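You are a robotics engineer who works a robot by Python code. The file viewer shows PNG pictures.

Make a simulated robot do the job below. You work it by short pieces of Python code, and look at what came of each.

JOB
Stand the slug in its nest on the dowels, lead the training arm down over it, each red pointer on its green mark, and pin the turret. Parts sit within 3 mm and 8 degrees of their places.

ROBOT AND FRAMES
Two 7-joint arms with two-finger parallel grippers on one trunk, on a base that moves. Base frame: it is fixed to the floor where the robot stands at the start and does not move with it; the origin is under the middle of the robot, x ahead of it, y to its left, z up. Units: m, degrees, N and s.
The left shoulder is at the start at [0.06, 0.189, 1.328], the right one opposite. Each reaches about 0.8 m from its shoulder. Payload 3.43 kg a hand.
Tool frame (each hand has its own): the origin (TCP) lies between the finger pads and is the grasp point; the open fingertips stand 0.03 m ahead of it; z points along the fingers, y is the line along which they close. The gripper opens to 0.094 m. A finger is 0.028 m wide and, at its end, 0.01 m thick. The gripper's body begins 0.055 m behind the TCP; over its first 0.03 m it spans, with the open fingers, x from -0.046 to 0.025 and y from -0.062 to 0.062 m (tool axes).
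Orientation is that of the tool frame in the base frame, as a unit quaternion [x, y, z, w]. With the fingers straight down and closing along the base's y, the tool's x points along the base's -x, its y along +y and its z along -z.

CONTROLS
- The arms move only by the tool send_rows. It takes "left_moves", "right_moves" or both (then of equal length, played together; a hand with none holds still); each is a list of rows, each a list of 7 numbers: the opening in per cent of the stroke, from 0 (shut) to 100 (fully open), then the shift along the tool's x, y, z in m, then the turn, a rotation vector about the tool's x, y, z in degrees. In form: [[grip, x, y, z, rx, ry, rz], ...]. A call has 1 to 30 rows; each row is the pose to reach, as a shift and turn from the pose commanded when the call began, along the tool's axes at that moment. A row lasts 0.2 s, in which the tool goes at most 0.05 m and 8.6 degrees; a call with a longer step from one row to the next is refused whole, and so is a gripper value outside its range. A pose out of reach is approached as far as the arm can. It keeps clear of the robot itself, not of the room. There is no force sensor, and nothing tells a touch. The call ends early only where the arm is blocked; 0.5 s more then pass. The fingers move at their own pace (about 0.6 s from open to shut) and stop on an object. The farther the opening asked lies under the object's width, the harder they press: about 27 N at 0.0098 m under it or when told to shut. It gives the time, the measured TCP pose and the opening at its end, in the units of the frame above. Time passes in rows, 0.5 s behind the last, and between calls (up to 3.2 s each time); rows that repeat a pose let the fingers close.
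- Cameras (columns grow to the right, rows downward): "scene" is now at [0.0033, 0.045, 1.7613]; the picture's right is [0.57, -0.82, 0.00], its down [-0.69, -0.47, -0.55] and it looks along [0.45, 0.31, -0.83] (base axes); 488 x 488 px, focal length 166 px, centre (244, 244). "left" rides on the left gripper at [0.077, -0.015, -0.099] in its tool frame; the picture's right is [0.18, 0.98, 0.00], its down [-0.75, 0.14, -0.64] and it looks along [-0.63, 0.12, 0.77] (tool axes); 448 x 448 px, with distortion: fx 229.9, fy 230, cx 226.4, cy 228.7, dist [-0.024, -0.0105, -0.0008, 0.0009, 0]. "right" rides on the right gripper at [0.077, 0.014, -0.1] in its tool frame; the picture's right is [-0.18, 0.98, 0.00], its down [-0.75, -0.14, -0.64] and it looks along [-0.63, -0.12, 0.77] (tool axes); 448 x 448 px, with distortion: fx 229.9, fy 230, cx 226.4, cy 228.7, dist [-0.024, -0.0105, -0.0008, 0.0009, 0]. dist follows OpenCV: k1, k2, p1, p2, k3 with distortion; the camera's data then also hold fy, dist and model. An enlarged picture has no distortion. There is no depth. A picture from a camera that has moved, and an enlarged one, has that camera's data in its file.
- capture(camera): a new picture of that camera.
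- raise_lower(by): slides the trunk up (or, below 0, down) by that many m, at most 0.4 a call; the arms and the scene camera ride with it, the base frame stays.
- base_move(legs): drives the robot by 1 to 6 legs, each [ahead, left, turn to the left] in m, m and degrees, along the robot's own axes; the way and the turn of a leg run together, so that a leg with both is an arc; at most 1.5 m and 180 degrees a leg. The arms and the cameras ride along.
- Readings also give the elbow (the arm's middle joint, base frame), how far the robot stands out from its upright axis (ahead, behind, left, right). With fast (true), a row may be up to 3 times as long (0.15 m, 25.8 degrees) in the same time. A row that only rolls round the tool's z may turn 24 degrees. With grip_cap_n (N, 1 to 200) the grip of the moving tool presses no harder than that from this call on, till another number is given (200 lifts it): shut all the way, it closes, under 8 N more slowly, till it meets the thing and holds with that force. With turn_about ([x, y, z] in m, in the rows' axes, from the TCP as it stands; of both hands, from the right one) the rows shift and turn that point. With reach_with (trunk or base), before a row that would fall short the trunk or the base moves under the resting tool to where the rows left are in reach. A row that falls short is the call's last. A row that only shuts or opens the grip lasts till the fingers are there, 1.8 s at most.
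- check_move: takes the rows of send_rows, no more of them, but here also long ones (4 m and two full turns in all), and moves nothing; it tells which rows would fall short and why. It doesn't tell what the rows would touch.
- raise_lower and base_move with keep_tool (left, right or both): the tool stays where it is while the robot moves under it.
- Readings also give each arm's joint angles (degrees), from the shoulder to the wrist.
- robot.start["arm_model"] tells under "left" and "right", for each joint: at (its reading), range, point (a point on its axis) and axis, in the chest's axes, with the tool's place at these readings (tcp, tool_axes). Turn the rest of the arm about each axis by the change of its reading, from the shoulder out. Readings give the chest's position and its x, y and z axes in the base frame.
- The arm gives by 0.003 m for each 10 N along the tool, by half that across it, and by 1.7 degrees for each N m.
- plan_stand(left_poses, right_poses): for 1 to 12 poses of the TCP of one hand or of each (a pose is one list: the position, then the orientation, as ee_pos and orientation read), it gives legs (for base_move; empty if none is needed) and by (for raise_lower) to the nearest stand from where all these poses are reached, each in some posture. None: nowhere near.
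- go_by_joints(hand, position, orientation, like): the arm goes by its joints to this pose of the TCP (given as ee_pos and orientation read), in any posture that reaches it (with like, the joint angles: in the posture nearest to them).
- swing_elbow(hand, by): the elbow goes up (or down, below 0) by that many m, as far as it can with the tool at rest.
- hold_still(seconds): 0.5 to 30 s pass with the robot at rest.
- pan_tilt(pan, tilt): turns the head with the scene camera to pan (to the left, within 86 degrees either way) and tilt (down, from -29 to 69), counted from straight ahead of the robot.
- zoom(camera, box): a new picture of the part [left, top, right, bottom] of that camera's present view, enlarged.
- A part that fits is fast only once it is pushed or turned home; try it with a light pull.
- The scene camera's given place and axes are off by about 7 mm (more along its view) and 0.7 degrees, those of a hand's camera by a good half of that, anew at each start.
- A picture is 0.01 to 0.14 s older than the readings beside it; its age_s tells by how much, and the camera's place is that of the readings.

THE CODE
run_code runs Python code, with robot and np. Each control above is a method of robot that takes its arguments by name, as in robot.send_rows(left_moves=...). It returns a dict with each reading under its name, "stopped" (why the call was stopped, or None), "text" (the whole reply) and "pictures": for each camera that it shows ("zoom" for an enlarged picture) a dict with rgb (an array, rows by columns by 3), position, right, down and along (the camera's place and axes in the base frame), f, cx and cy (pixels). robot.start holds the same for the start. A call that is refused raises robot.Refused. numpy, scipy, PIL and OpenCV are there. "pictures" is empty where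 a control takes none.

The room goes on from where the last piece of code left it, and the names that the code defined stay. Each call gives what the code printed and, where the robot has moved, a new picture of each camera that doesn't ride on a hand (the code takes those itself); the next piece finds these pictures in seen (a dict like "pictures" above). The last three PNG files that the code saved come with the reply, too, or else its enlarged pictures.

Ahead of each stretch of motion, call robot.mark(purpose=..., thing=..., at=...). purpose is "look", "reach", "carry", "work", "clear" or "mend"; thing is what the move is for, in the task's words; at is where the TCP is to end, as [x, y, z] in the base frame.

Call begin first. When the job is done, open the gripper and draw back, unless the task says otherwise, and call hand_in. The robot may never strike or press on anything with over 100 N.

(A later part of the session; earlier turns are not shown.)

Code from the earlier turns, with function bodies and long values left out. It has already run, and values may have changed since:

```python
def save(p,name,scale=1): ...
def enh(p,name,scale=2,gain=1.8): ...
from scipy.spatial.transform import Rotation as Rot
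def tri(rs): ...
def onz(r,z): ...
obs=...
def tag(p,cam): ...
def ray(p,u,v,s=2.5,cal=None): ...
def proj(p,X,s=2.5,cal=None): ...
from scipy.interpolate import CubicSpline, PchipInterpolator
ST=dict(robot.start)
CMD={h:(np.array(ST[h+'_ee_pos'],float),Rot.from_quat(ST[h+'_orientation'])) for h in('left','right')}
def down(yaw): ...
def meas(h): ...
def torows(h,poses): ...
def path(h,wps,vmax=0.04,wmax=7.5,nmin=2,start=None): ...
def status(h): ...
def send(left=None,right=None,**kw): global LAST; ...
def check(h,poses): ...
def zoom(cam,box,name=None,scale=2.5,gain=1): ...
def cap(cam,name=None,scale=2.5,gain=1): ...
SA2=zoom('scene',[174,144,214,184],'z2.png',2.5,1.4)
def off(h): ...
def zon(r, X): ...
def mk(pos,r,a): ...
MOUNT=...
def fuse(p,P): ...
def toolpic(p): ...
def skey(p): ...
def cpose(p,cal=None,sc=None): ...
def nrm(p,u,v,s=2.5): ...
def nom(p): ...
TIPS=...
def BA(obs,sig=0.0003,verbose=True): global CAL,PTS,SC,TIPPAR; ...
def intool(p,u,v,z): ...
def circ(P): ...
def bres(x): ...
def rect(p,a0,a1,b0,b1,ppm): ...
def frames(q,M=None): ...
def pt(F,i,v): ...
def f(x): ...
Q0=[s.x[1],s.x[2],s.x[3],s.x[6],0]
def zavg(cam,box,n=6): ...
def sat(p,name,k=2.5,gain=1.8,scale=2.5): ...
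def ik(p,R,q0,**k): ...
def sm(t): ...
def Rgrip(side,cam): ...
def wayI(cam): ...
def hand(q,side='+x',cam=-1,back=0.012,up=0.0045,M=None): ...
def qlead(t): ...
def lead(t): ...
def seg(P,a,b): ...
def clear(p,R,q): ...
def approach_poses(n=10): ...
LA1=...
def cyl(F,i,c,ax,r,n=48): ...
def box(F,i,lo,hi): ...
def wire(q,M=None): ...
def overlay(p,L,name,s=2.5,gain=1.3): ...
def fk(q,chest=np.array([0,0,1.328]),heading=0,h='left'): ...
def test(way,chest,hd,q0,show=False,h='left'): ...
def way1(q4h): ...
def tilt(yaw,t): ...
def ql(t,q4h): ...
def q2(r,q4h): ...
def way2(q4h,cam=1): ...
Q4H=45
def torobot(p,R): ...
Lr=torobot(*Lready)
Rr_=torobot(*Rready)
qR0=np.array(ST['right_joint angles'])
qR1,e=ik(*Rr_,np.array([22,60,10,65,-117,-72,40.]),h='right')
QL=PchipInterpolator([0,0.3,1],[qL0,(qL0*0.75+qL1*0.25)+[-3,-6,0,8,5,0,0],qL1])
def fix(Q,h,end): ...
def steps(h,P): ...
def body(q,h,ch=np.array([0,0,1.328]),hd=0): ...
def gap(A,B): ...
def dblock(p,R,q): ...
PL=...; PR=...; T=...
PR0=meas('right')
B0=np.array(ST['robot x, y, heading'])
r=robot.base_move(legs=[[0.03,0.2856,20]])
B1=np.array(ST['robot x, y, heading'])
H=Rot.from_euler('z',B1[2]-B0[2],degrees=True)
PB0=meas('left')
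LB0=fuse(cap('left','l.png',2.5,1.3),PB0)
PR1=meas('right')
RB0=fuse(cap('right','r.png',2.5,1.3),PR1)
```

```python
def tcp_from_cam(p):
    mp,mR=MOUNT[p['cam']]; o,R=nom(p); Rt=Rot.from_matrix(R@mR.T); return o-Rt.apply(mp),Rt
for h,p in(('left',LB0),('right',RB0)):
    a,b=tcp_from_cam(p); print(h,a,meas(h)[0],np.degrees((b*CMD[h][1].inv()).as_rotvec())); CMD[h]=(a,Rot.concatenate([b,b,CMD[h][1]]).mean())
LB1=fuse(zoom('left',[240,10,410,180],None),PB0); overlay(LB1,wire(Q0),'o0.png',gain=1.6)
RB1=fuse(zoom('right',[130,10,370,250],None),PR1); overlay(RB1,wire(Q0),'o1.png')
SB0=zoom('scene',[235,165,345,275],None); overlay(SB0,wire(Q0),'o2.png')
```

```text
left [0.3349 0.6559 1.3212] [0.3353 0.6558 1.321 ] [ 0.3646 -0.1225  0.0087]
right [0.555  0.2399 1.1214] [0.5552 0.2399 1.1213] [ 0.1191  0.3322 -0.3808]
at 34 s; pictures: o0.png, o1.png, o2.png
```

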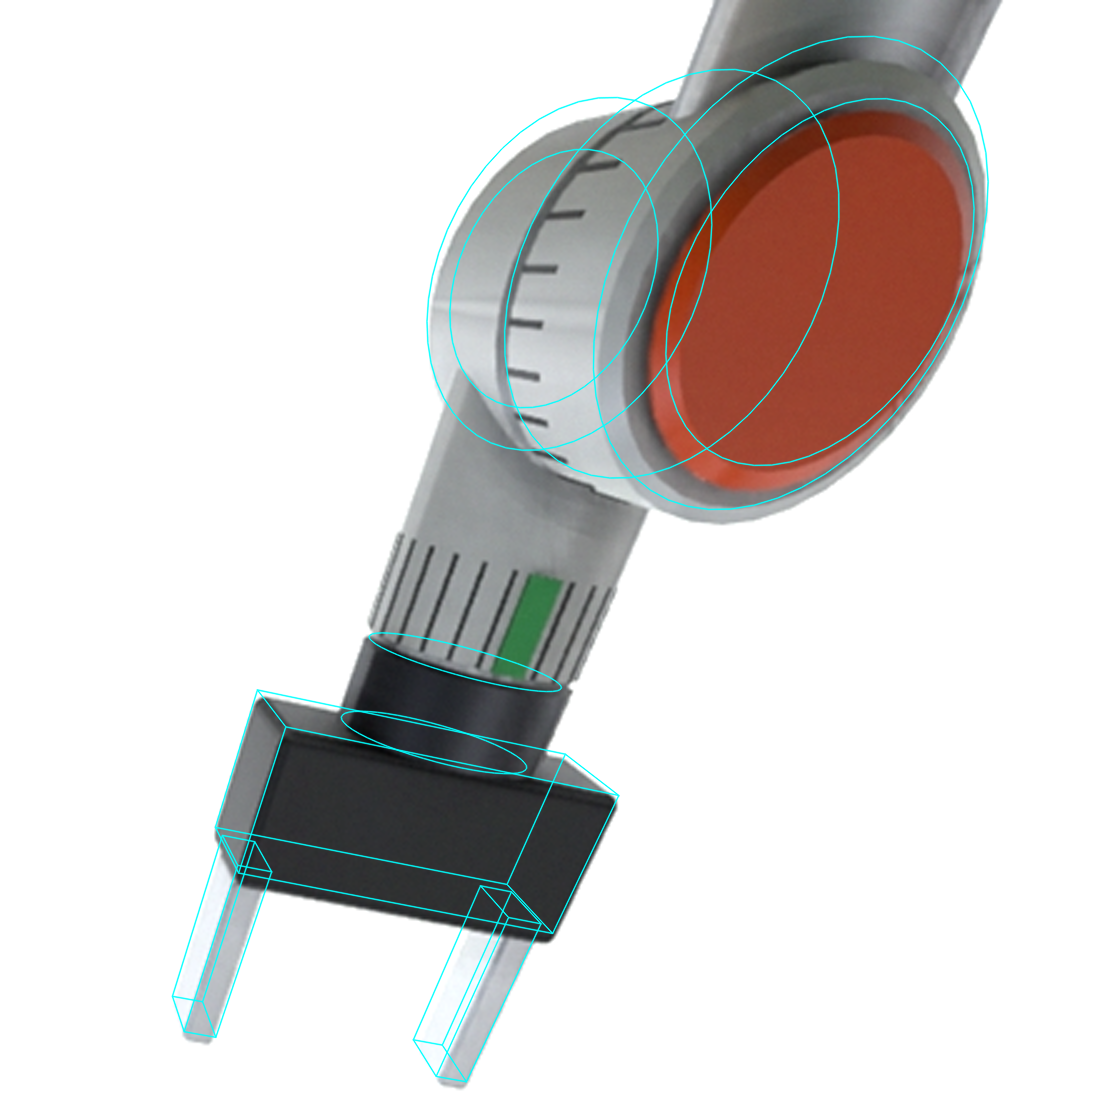

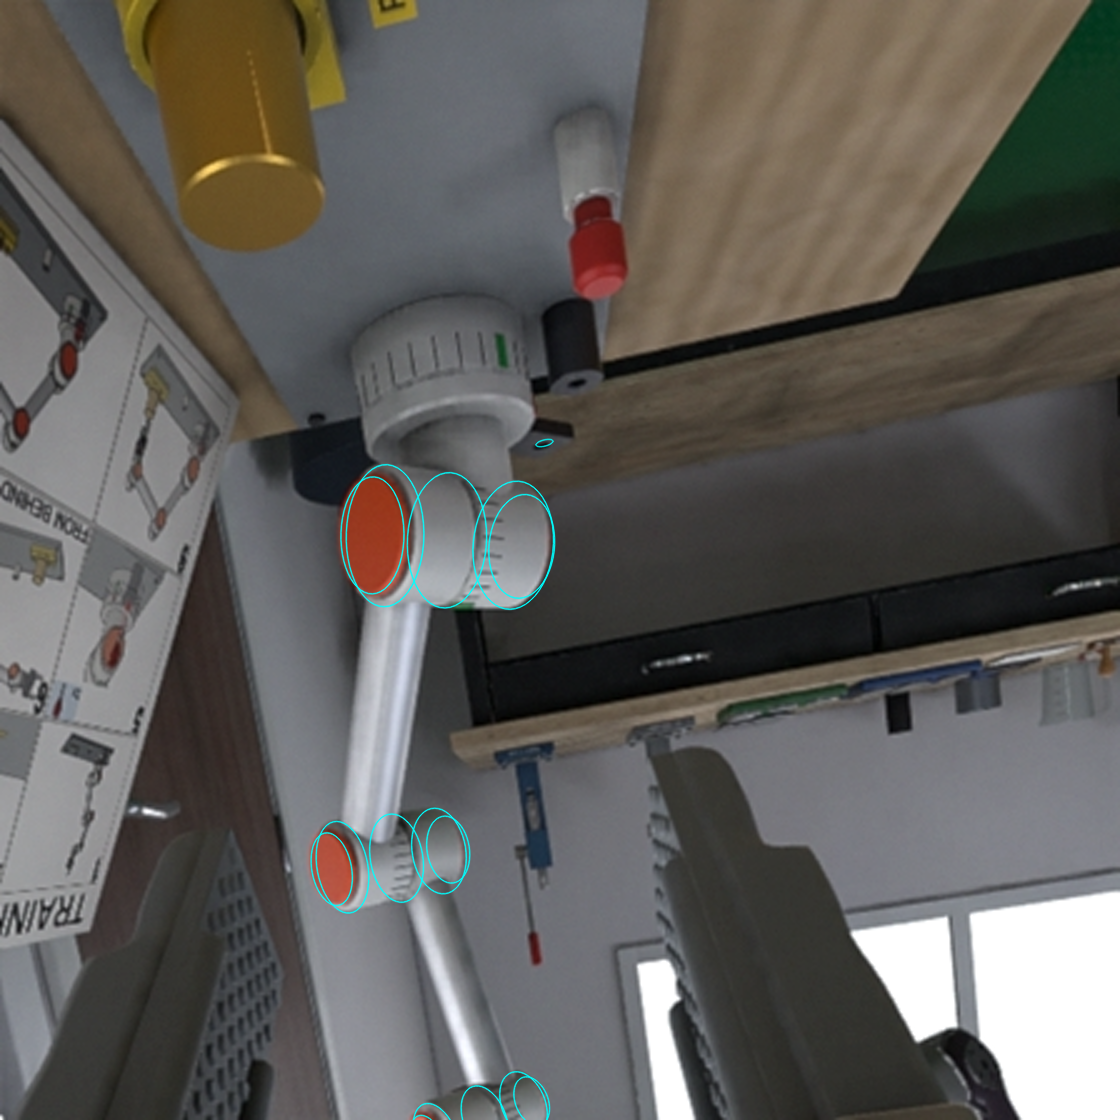

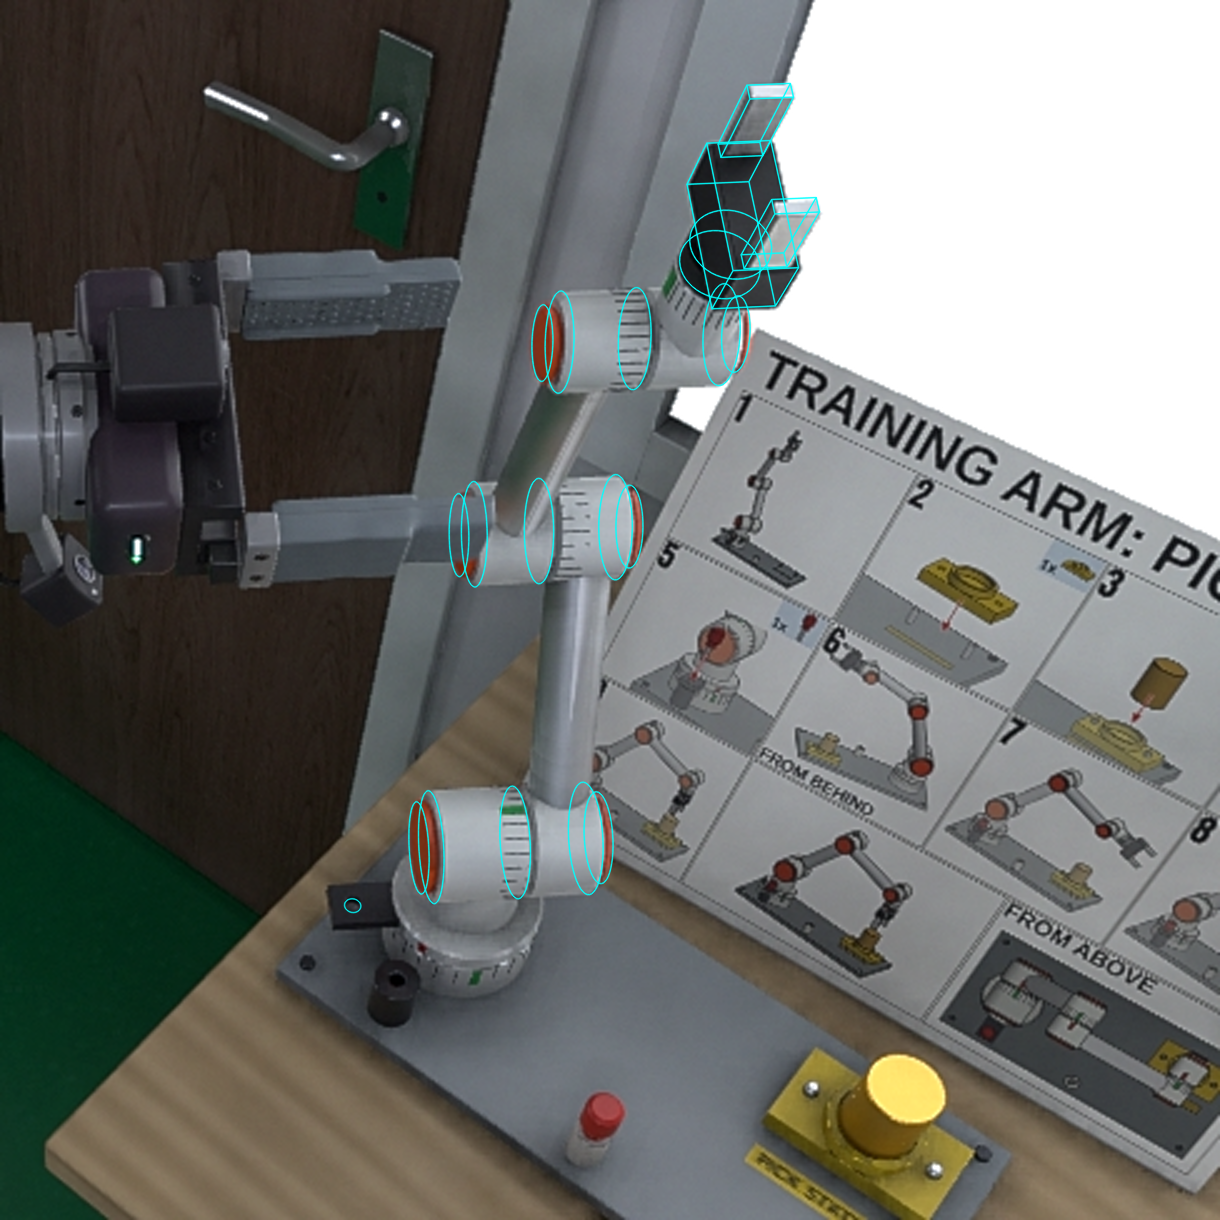

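```python
obs['socket']+=[(RB1,577,383),(SB0,397,980)]
obs['pintop']+=[(RB1,601,281),(SB0,604,1106)]
obs['boltFL']+=[(SB0,307,962)]; obs['boltBR']+=[(SB0,984,1153)]
obs['dowelL']+=[(SB0,812,1086)]; obs['dowelR']+=[(SB0,936,1168)]
obs['labelFL']+=[(RB1,417,18)]; obs['labelBL']+=[(RB1,374,27)]
obs['greenT']+=[(RB1,502,350),(SB0,476,977)]
obs['lug0']+=[(SB0,352,905)]
obs['finA']=[(SA2,655,428),(LA1,517,1064),(LB1,185,1039)]
obs['blkA']=[(SA2,662,600),(LA1,613,855),(LB1,238,884)]
obs['blkB']=[(SA2,688,715),(LA1,659,651),(LB1,288,733)]
obs['blkC']=[(SA2,549,327),(LB1,552,942)]
obs['finB']=[(SA2,541,153),(LB1,464,1089)]
TIPS.append((RB1,0.059,[(233,829,1,-1),(283,972,-1,-1),(648,752,1,1)]))
BA(obs)
```

```text
scene [-0.0876  0.2708  0.0934] [ 2.4839  2.6    -2.8933]
left [ 0.0535  0.0554 -0.1501] [2.1868 0.9963 3.503 ]
right [ 0.1474  0.2562 -0.0167] [-1.2042 -0.1393 -3.7385]
tips [0.0135 0.0007] cost 61.87825853801424
boltFR [0.457  0.3472 0.8637] [0.2 0.1 0.3]
boltBR [0.5972 0.3795 0.8636] [0.4 0.3 0.1 0.2 0.2]
dowelR [0.5589 0.3874 0.8799] [0.2 0.2 0.5 0.4 0.1]
dowelL [0.5425 0.4576 0.8806] [0.3 0.1 0.3 0.3 0.4]
blueBig [0.3506 0.3102 0.8601] [0.  0.1 0.2]
blueSmall [0.3823 0.3043 0.8599] [0.2 0.2 0.2]
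slugtop [0.4357 0.2197 0.8981] [0.2 0.2]
pintop [0.4268 0.5063 0.911 ] [0.2 0.1 0.6 0.3 0.2 1.1]
nestholeR [0.5812 0.1494 0.8636] [0.1 0.  0.1 0.2 0.2]
smallgear [0.4242 0.1423 0.8634] [0.3 0.1 0.1 0.1 0.2 0. ]
cornerFR [0.4486 0.3327 0.8594] [0.1 0.1 0. ]
labelFR [0.5113 0.3704 0.8618] [0.4 0.2 0.  0.2]
cornerBR [0.6115 0.3713 0.8608] [0.6 0.3 0.4]
boardBR [0.6765 0.2989 0.8555] [0.2 0.1 0.2]
nestholeL [0.5596 0.2183 0.8637] [0.1 0.1 0.1]
nestBL [0.5814 0.236  0.8626] [0.1 0.  0. ]
nestBR [0.6088 0.147  0.8636] [0.3 0.2 0.3 0.4]
nestFR [0.5596 0.1312 0.8628] [0.4 0.3 0.1 0.5]
nestFL [0.5317 0.2209 0.8631] [0.2 0.2 0. ]
boltFL [0.3796 0.6824 0.8624] [0.  0.2 0.2]
cornerFL [0.3655 0.6922 0.8577] [0.1 0.1]
socket [0.3988 0.633  0.8926] [0.2 0.2 0.3 0.2]
lug0 [0.4055 0.6803 0.9035] [0.5 0.3 0.7]
greenT [0.4392 0.612  0.8838] [0.2 0.2 0.2 0.5]
board2BL [0.6872 0.2449 0.8523] [0.4 0.3 0.1]
labelFL [0.492  0.4521 0.8613] [0.3 0.1 0.  0.2]
labelBL [0.5048 0.4549 0.8611] [0.1 0.  0.1 0.1]
finA [0.4778 0.622  1.3574] [0.3 0.3 0.1]
blkA [0.4775 0.6305 1.3283] [0.2 0.2 0.2]
blkB [0.4811 0.6356 1.306 ] [0.2 0.2 0.1]
blkC [0.5061 0.6762 1.3426] [0. 0.]
finB [0.5052 0.6666 1.3716] [0.1 0.1]
at 34 s; pictures: none, as the robot has not moved
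```

```python
def H1(q,back=0.008): return hand(q,'-y',-1,back,0)
def ql(t,q4h=Q4H): return [Q0[0]*(1-sm((t-0.2)/0.55)),Q0[1]+(30-Q0[1])*t,Q0[2]+(75-Q0[2])*t,q4h*t,0]
g,Rg=H1(ql(0)); zg=Rg.apply([0,0,1]); a=CMD['left'][0]
def bez(P,t):
    P=[np.array(x) for x in P]
    while len(P)>1: P=[x*(1-t)+y*t for x,y in zip(P,P[1:])]
    return P[0]
wp=[(bez([a,g-zg*0.11,g-zg*0.075,g],t),Rg,88) for t in np.linspace(0.1,1,10)]
ps=path('left',wp,vmax=0.022)
print(np.array([Rg.inv().apply(p-g) for p,R,_ in ps]))
check('left',ps+[(*H1(ql(t)),50) for t in np.linspace(0.1,1,10)])
send(left=ps+[(g,Rg,0)])
PG1=meas('left'); LG1=fuse(zoom('left',[110,10,350,250],None),PG1); overlay(LG1,wire(Q0),'o0.png',gain=1.6)
```

```text
[[-0.017  -0.0735 -0.1363]
 [-0.0134 -0.0581 -0.1296]
 [-0.0092 -0.0397 -0.1194]
 [-0.0054 -0.0233 -0.106 ]
 [-0.0026 -0.0112 -0.0886]
 [-0.0009 -0.0041 -0.0685]
 [-0.0003 -0.0011 -0.0472]
 [-0.     -0.0002 -0.0258]
 [ 0.      0.     -0.0086]
 [-0.     -0.      0.    ]]
every row is in reach
left pos [0.498  0.6524 1.3231] err mm [ 0.8 -1.1 -1. ] rot err [ 0.22 -0.02  0.02] w 0.0623 j [18.9, 33.0, 28.9, 77.0, -75.2, -77.4, 24.0] elbow [0.1615, 0.6307, 1.5066]
t 37.7 stopped None chest [-0.0161, 0.2833, 1.3287]
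at 38 s; pictures: scene, o0.png
```

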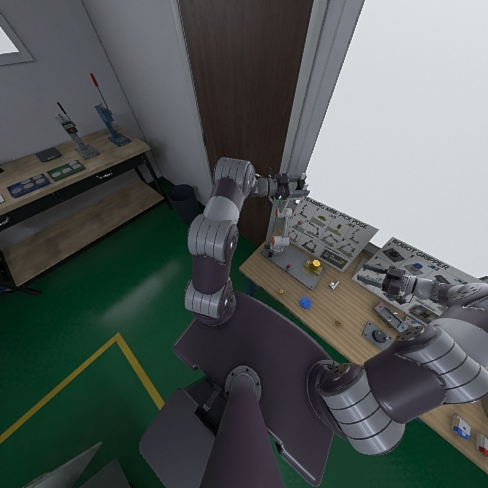

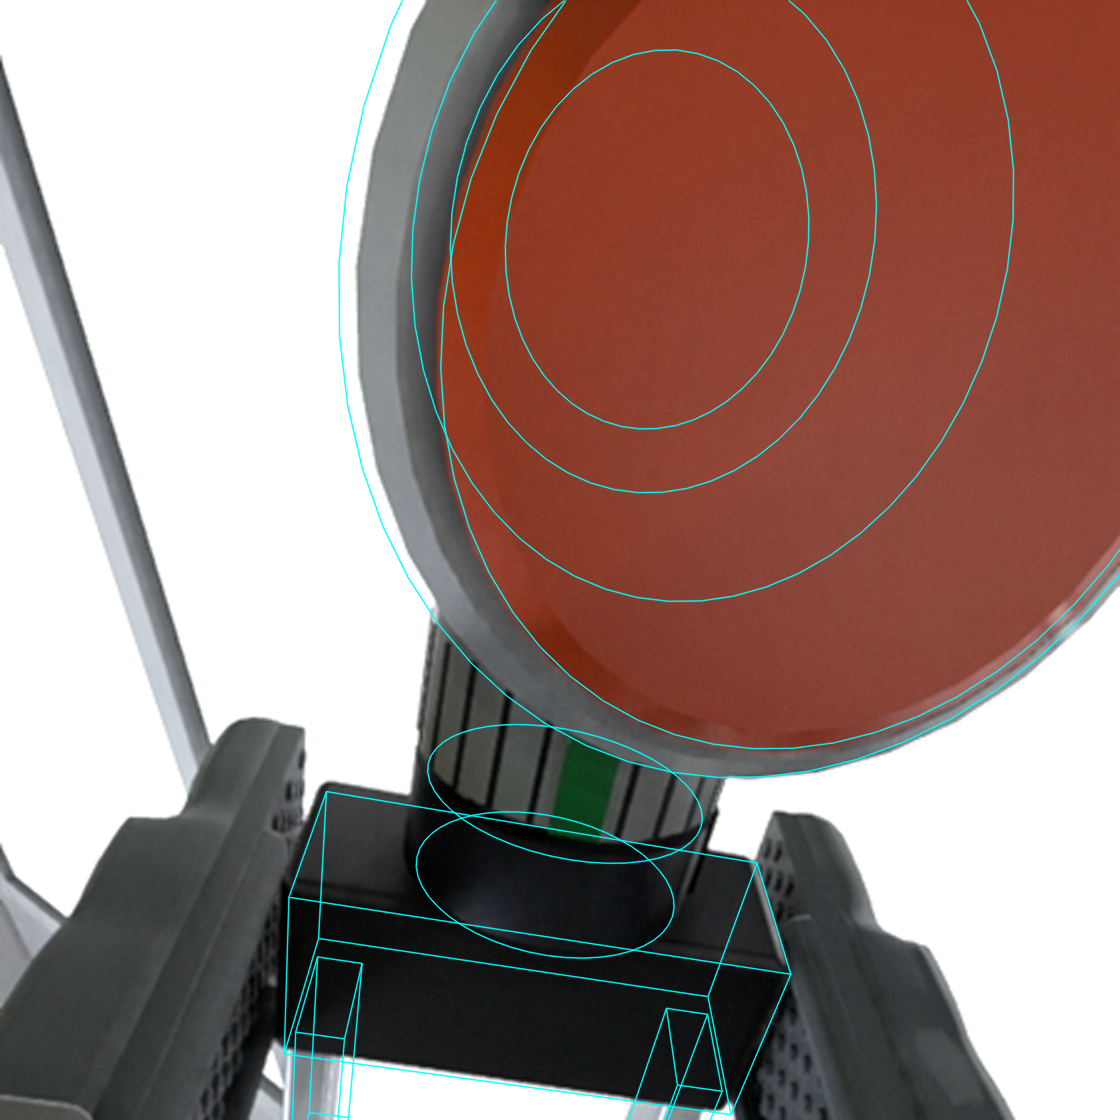

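```python
print([intool(LG1,*uv,0.03) for uv in[(305,728),(775,812)]])
LG2=fuse(zoom('left',[150,140,310,300],'z0.png',2.5,2.2),PG1)
SG2=zoom('scene',[285,170,315,200],'z1.png',2.5,1.5)
print(robot.capture(camera='left')['text'])
```

```text
[array([ 0.0134, -0.0322,  0.03  ]), array([0.0132, 0.0322, 0.03  ])]
taken
at 38 s; pictures: z0.png, z1.png
```

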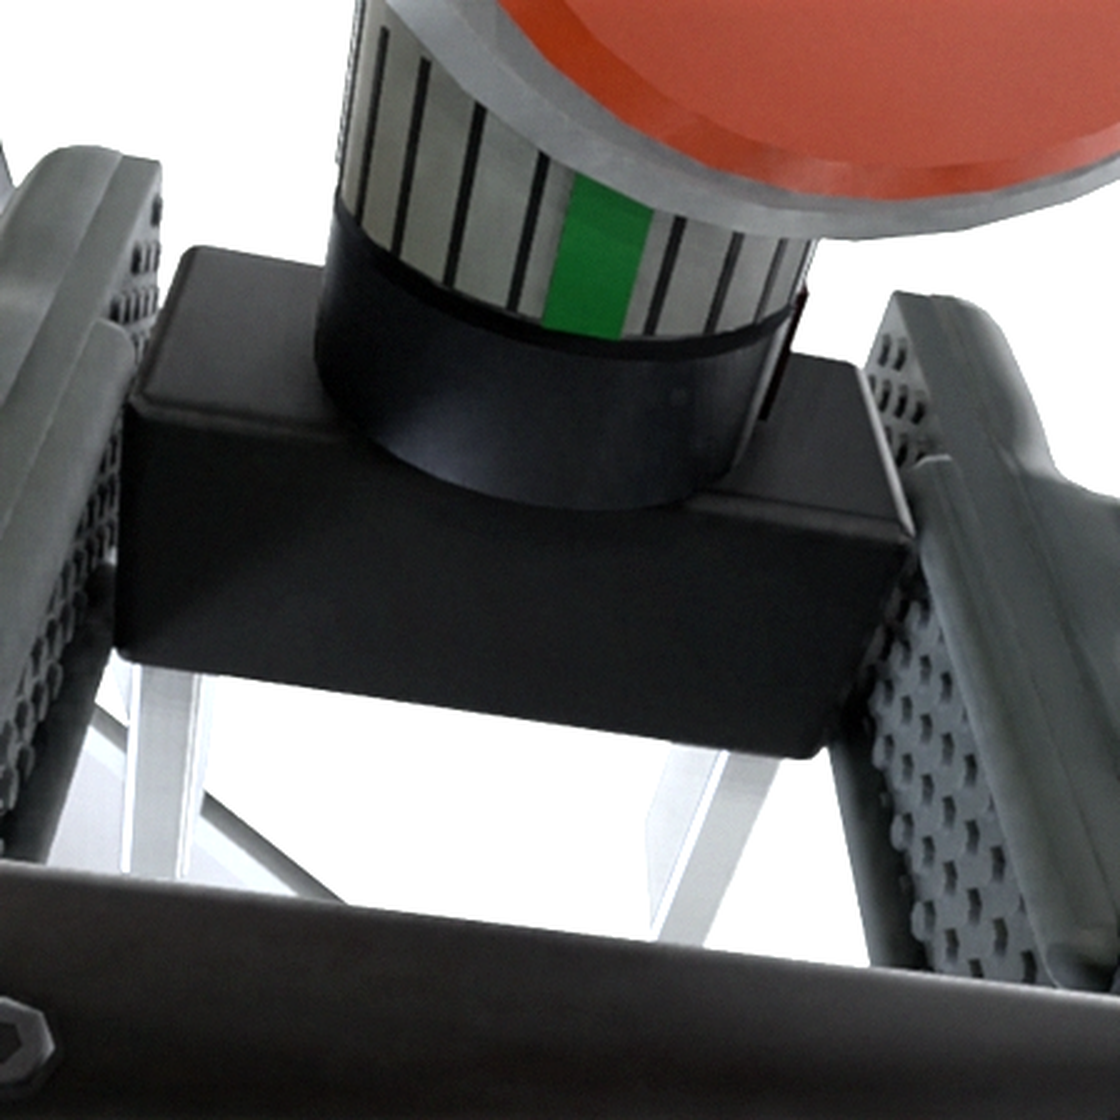

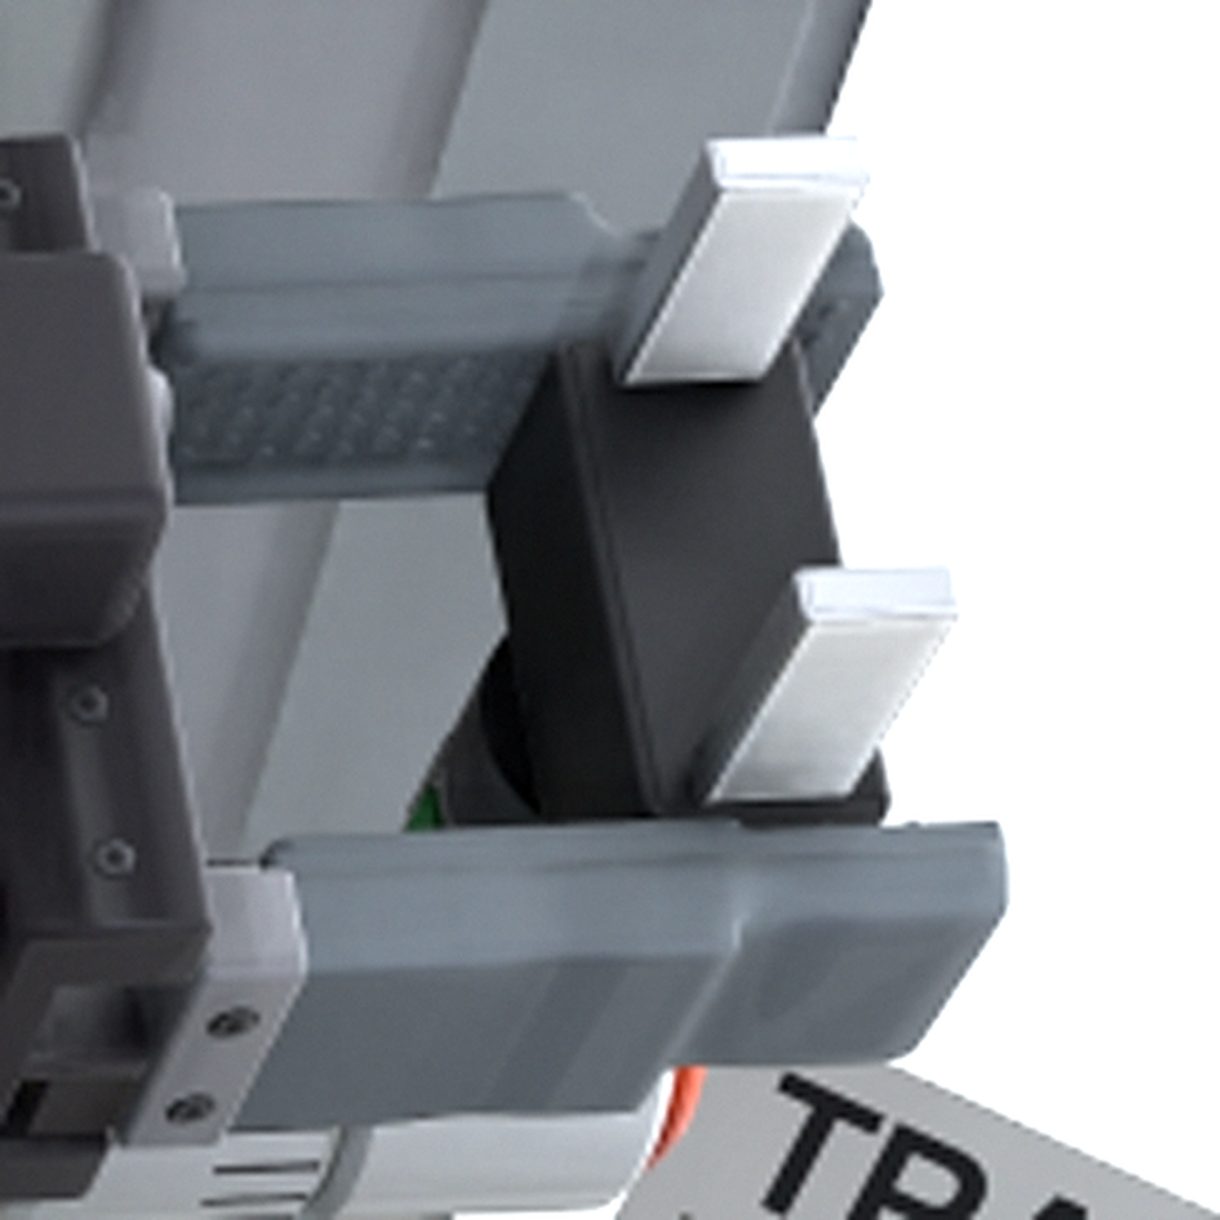

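```python
def ony(r,y): o,d=r; return o+d*(y-o[1])/d[1]
def onx(r,x): o,d=r; return o+d*(x-o[0])/d[0]
T_=toolpic(LG2)
print('rail ends',onx(ray(T_,105,320),0.0135),onx(ray(T_,935,457),0.0135),onx(ray(T_,105,565),-0.0135))
BLK0=[intool(LG2,*uv,-0.004) for uv in[(130,400),(917,540),(112,655),(818,760)]]; print(BLK0)
robot.mark(purpose='work',thing='training arm',at=[float(x) for x in H1(ql(1))[0]])
def eased(t0,t1,n,k=2.5):
    w=np.minimum(1,np.minimum(np.arange(1,n+1),np.arange(n,0,-1))/k); return t0+(t1-t0)*np.cumsum(w)/w.sum()
ps=[(*H1(ql(t)),0) for t in eased(0,0.14,7)]; print(steps('left',[a[:2] for a in ps]))
send(left=ps)
PG2=meas('left'); LG3=fuse(zoom('left',[150,140,310,300],'z0.png',2.5,2.2),PG2)
RG3=fuse(zoom('right',[130,30,370,270]),meas('right')); overlay(RG3,wire(ql(0.14)),'o1.png')
```

```text
rail ends [ 0.0135 -0.0314  0.0035] [0.0135 0.0305 0.0033] [-0.0135 -0.0321  0.0091]
[array([ 0.0122, -0.0281, -0.004 ]), array([ 0.0108,  0.0286, -0.004 ]), array([-0.0115, -0.0289, -0.004 ]), array([-0.0123,  0.0282, -0.004 ])]
(np.float64(0.01429760452090953), np.float64(3.5003503729598773))
left pos [0.4599 0.5918 1.3091] err mm [ 2.7  2.8 -3.4] rot err [ 0.58 -0.12  0.44] w 0.0622 j [15.2, 20.2, 39.5, 90.1, -69.4, -78.4, -6.4] elbow [0.1423, 0.6003, 1.5251]
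t 39.5 stopped None chest [-0.0152, 0.2846, 1.3288]
at 39 s; pictures: scene, z0.png, o1.png
```

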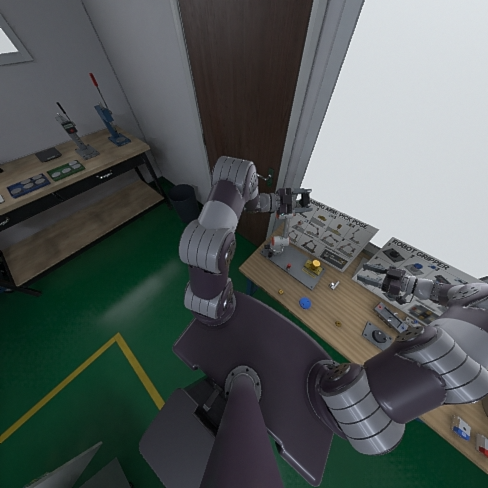

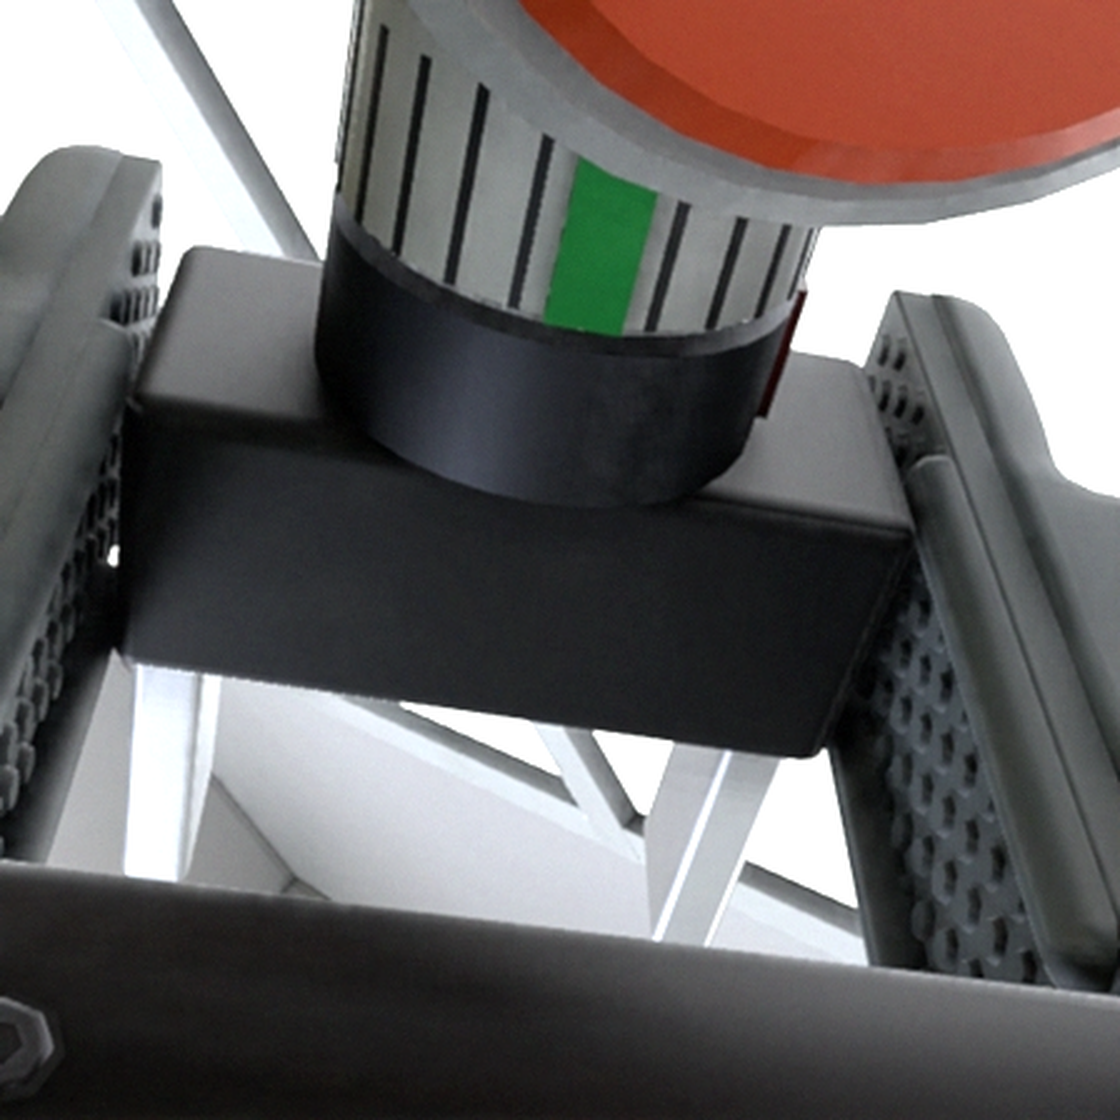

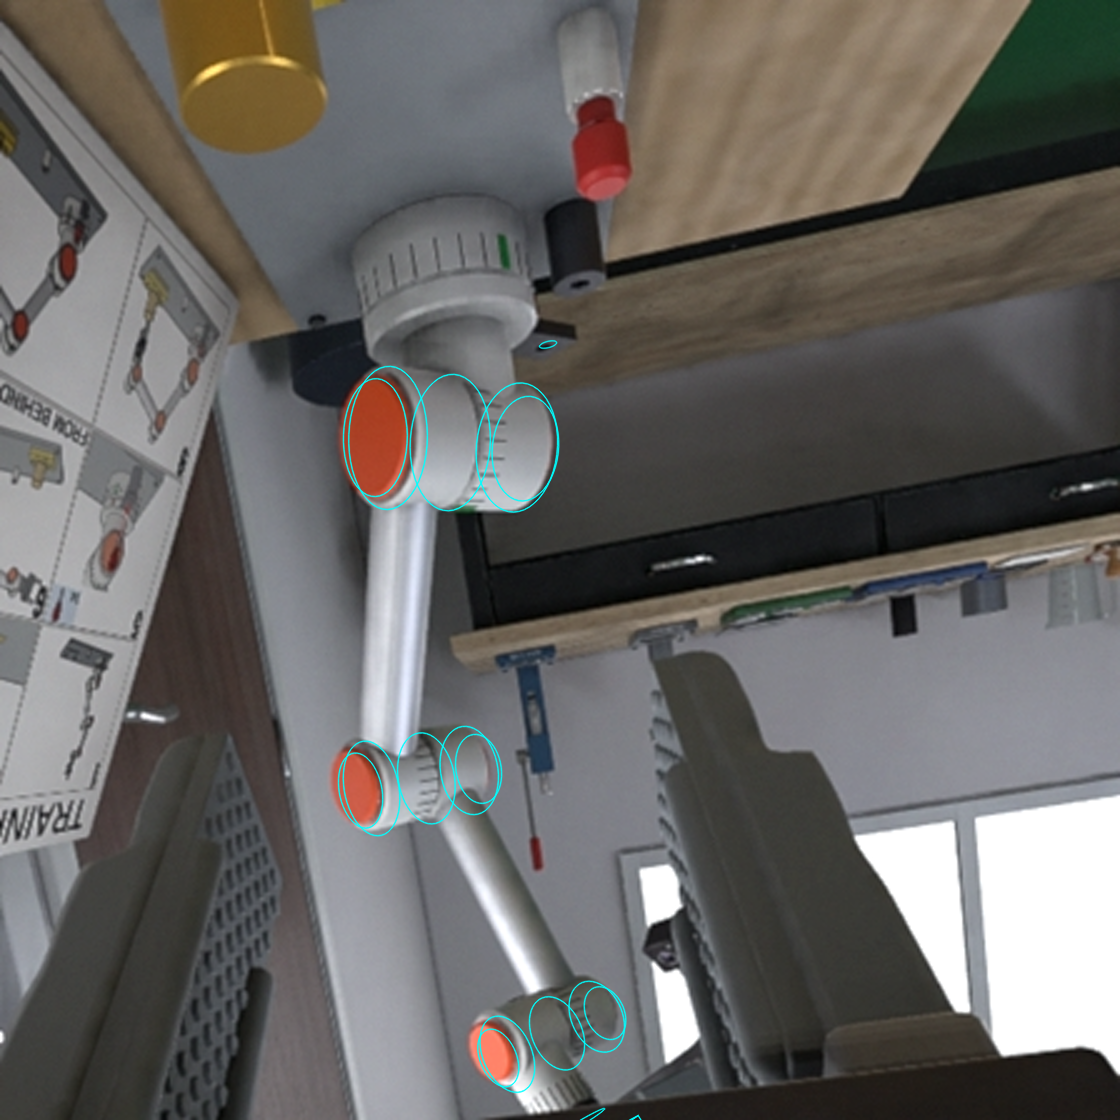

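```python
ps=[(*H1(ql(t)),0) for t in eased(0.14,1.0,27)]; print(steps('left',[a[:2] for a in ps]))
r=check('left',ps)
assert 'every row' in r['text']
send(left=ps)
PG3=meas('left'); LG4=fuse(zoom('left',[150,140,310,300],'z0.png',2.5,2.2),PG3)
PR2=meas('right'); RG4=fuse(zoom('right',[110,10,350,250]),PR2); overlay(RG4,wire(ql(1)),'o1.png')
SG4=zoom('scene',[255,205,345,295]); overlay(SG4,wire(ql(1)),'o2.png')
```

```text
(np.float64(0.021726563643575933), np.float64(6.168920436195927))
every row is in reach
left pos [0.5506 0.3871 1.    ] err mm [ 1.   0.5 -0.3] rot err [ 0.33 -0.21  0.36] w 0.0622 j [-40.3, 83.0, 34.1, 44.3, 35.3, -75.0, -160.8] elbow [0.2362, 0.3801, 1.2468]
t 45.2 stopped None chest [-0.0166, 0.2811, 1.3292]
at 45 s; pictures: scene, z0.png, o1.png, o2.png
```

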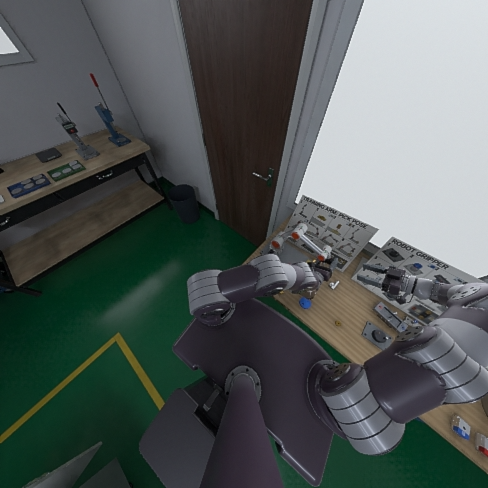

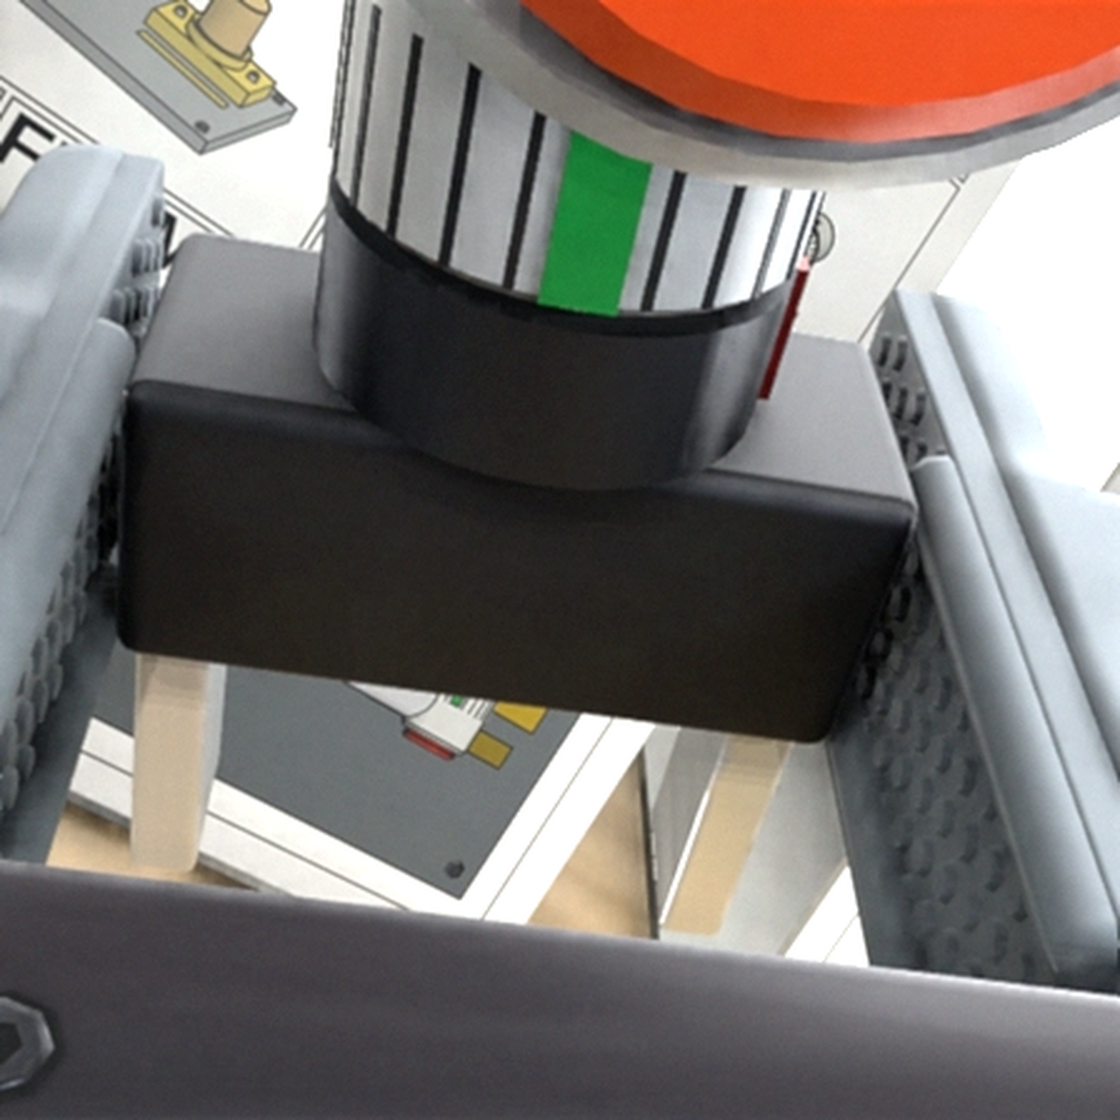

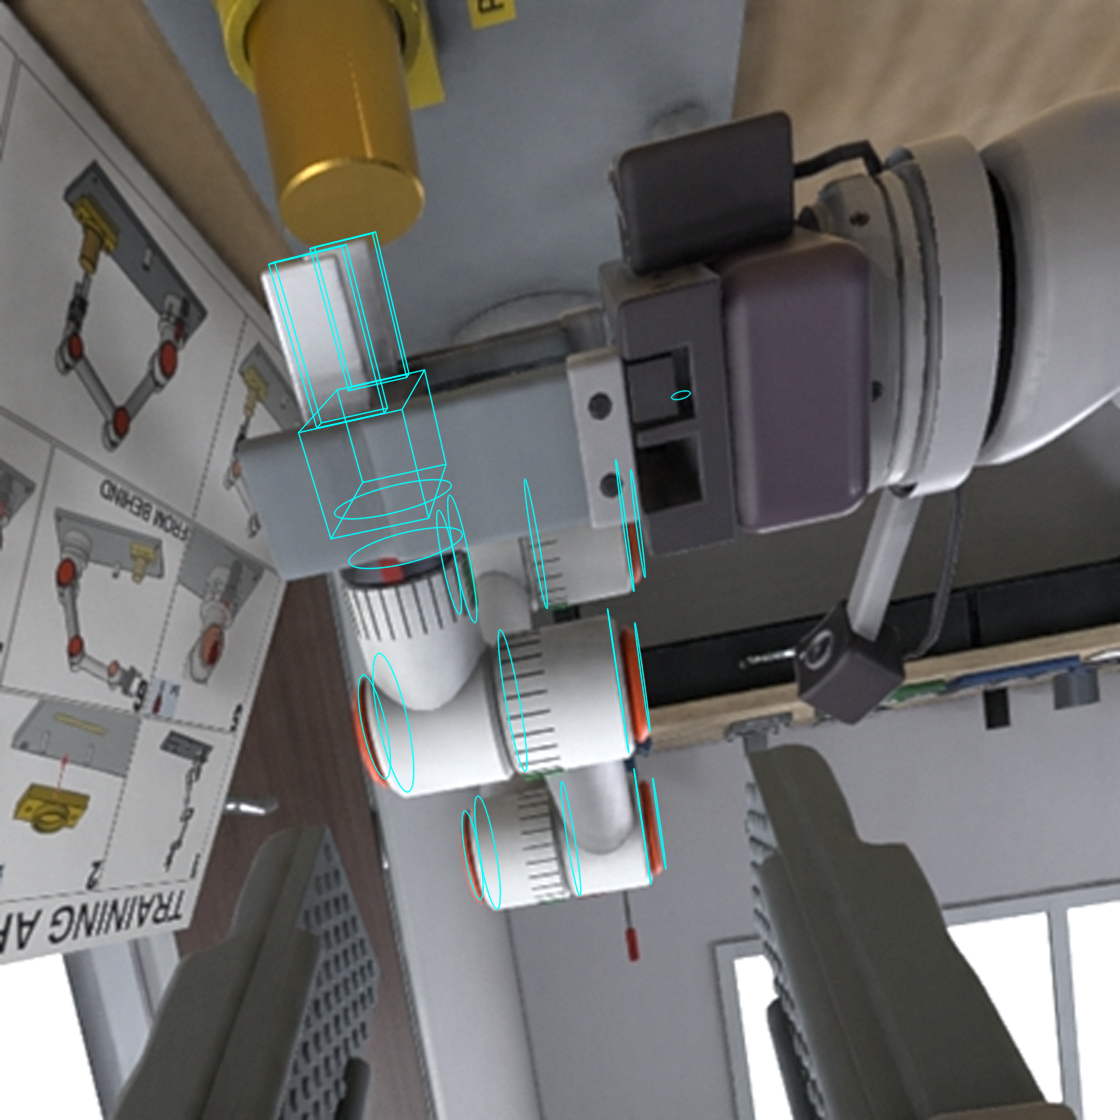

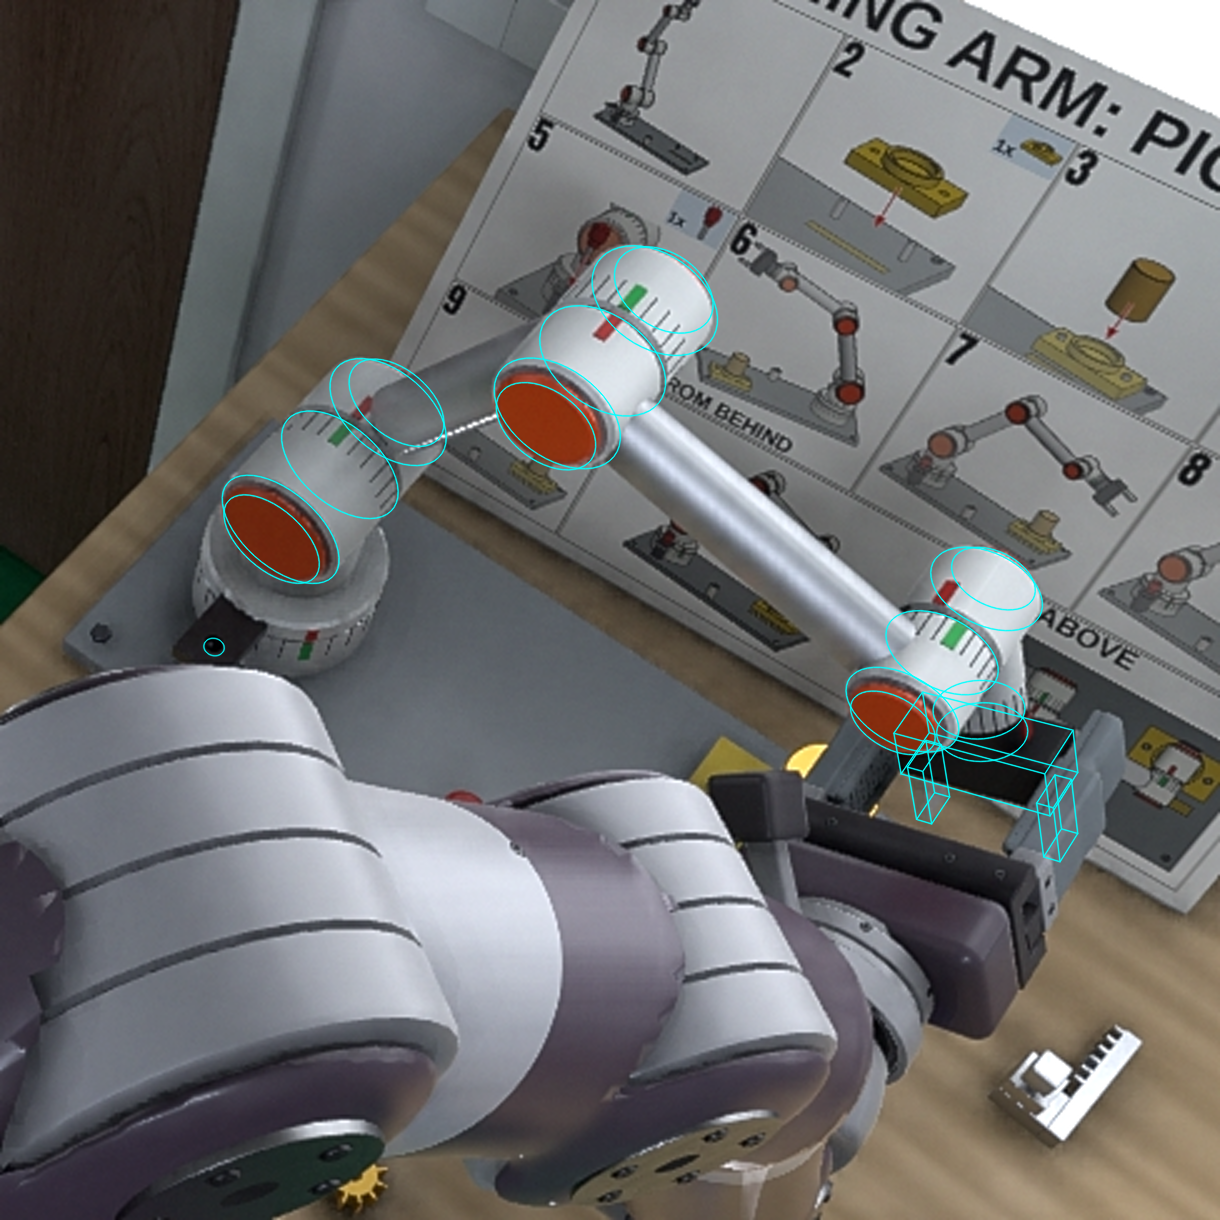

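```python
MARKS={ # name: (frame, axis, radius, green axial range, red axial range, origin offset)
 'shoulder':(0,'y',0.0305,(0.004,0.0145),(0.0215,0.030)),
 'elbow':(2,'y',0.0259,(0.0225,0.033),(0.004,0.0145)),
 'wrist':(3,'y',0.0203,(0.004,0.0145),(0.0215,0.032))}
def centroid(p,X,col,win):
    a=np.asarray(p['rgb'],float); u0,v0=proj(p,X,1); U,V=np.meshgrid(np.arange(a.shape[1])+.5,np.arange(a.shape[0])+.5)
    if col=='g': s=(a[...,1]-(a[...,0]+a[...,2])/2)
    else: s=(a[...,0]-(a[...,1]+a[...,2])/2)*(a[...,1]<a[...,2]*1.35+3)
    m=((U-u0)**2+(V-v0)**2<win**2); s=s*m; s=np.clip(s-0.35*s.max(),0,None)
    return (U*s).sum()/s.sum(),(V*s).sum()/s.sum()
def oncyl(r,c,ax,rad):
    o,d=r; oo=(o-c)-((o-c)@ax)*ax; dd=d-(d@ax)*ax; A=dd@dd;B=oo@dd;Cc=oo@oo-rad**2
    return o+d*(-B-np.sqrt(max(B*B-A*Cc,0)))/A
def readmark(p,name,q,dred=0):
    i,_,rad,g,r=MARKS[name]; F=frames(q); c=F[i][0]; R0=F[0][1]; out={}
    for col,l,an in(('g',np.mean(g),0),('r',np.mean(r),np.radians(dred))):
        X=c+R0.apply([rad*np.sin(an),l,rad*np.cos(an)]); win=0.0095*p['f']/((X-p['position'])@p['along'])
        uv=centroid(p,X,col,win); Y=R0.inv().apply(oncyl(ray(p,*uv,1),c,R0.apply([0,1,0]),rad)-c)
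        out[col]=(np.degrees(np.arctan2(Y[0],Y[2])),Y[1])
    print(name,'green %.1f red %.1f  red-green %.2f'%(out['g'][0],out['r'][0],out['r'][0]-out['g'][0]),'l',round(out['g'][1],4),round(out['r'][1],4)); return out['r'][0]-out['g'][0]
def zat(cam,X,half,n=4):
    p=cap(cam); u,v=proj(p,X,1); z=zavg(cam,[round(u-half),round(v-half),round(u+half),round(v+half)],n); return z
F=frames(ql(1))
Zs=zat('scene',pt(F,0,[0,-0.01,-0.015]),20); Ze=zat('scene',pt(F,2,[0,0.018,0]),14); Zw=zat('scene',pt(F,3,[0,0.018,0]),14)
enh(Zs,'z0.png',2.5,1.4); enh(Ze,'z1.png',2.5,1.2); enh(Zw,'z2.png',2.5,1.2)
readmark(Zs,'shoulder',ql(1)); readmark(Ze,'elbow',ql(1)); readmark(Zw,'wrist',ql(1),-30)
```

```text
shoulder green -1.3 red -2.1  red-green -0.75 l 0.0088 0.0263
elbow green -3.2 red -3.0  red-green 0.20 l 0.027 0.0091
wrist green -1.5 red -32.0  red-green -30.44 l 0.0096 0.0268
at 45 s; pictures: z0.png, z1.png, z2.png
```

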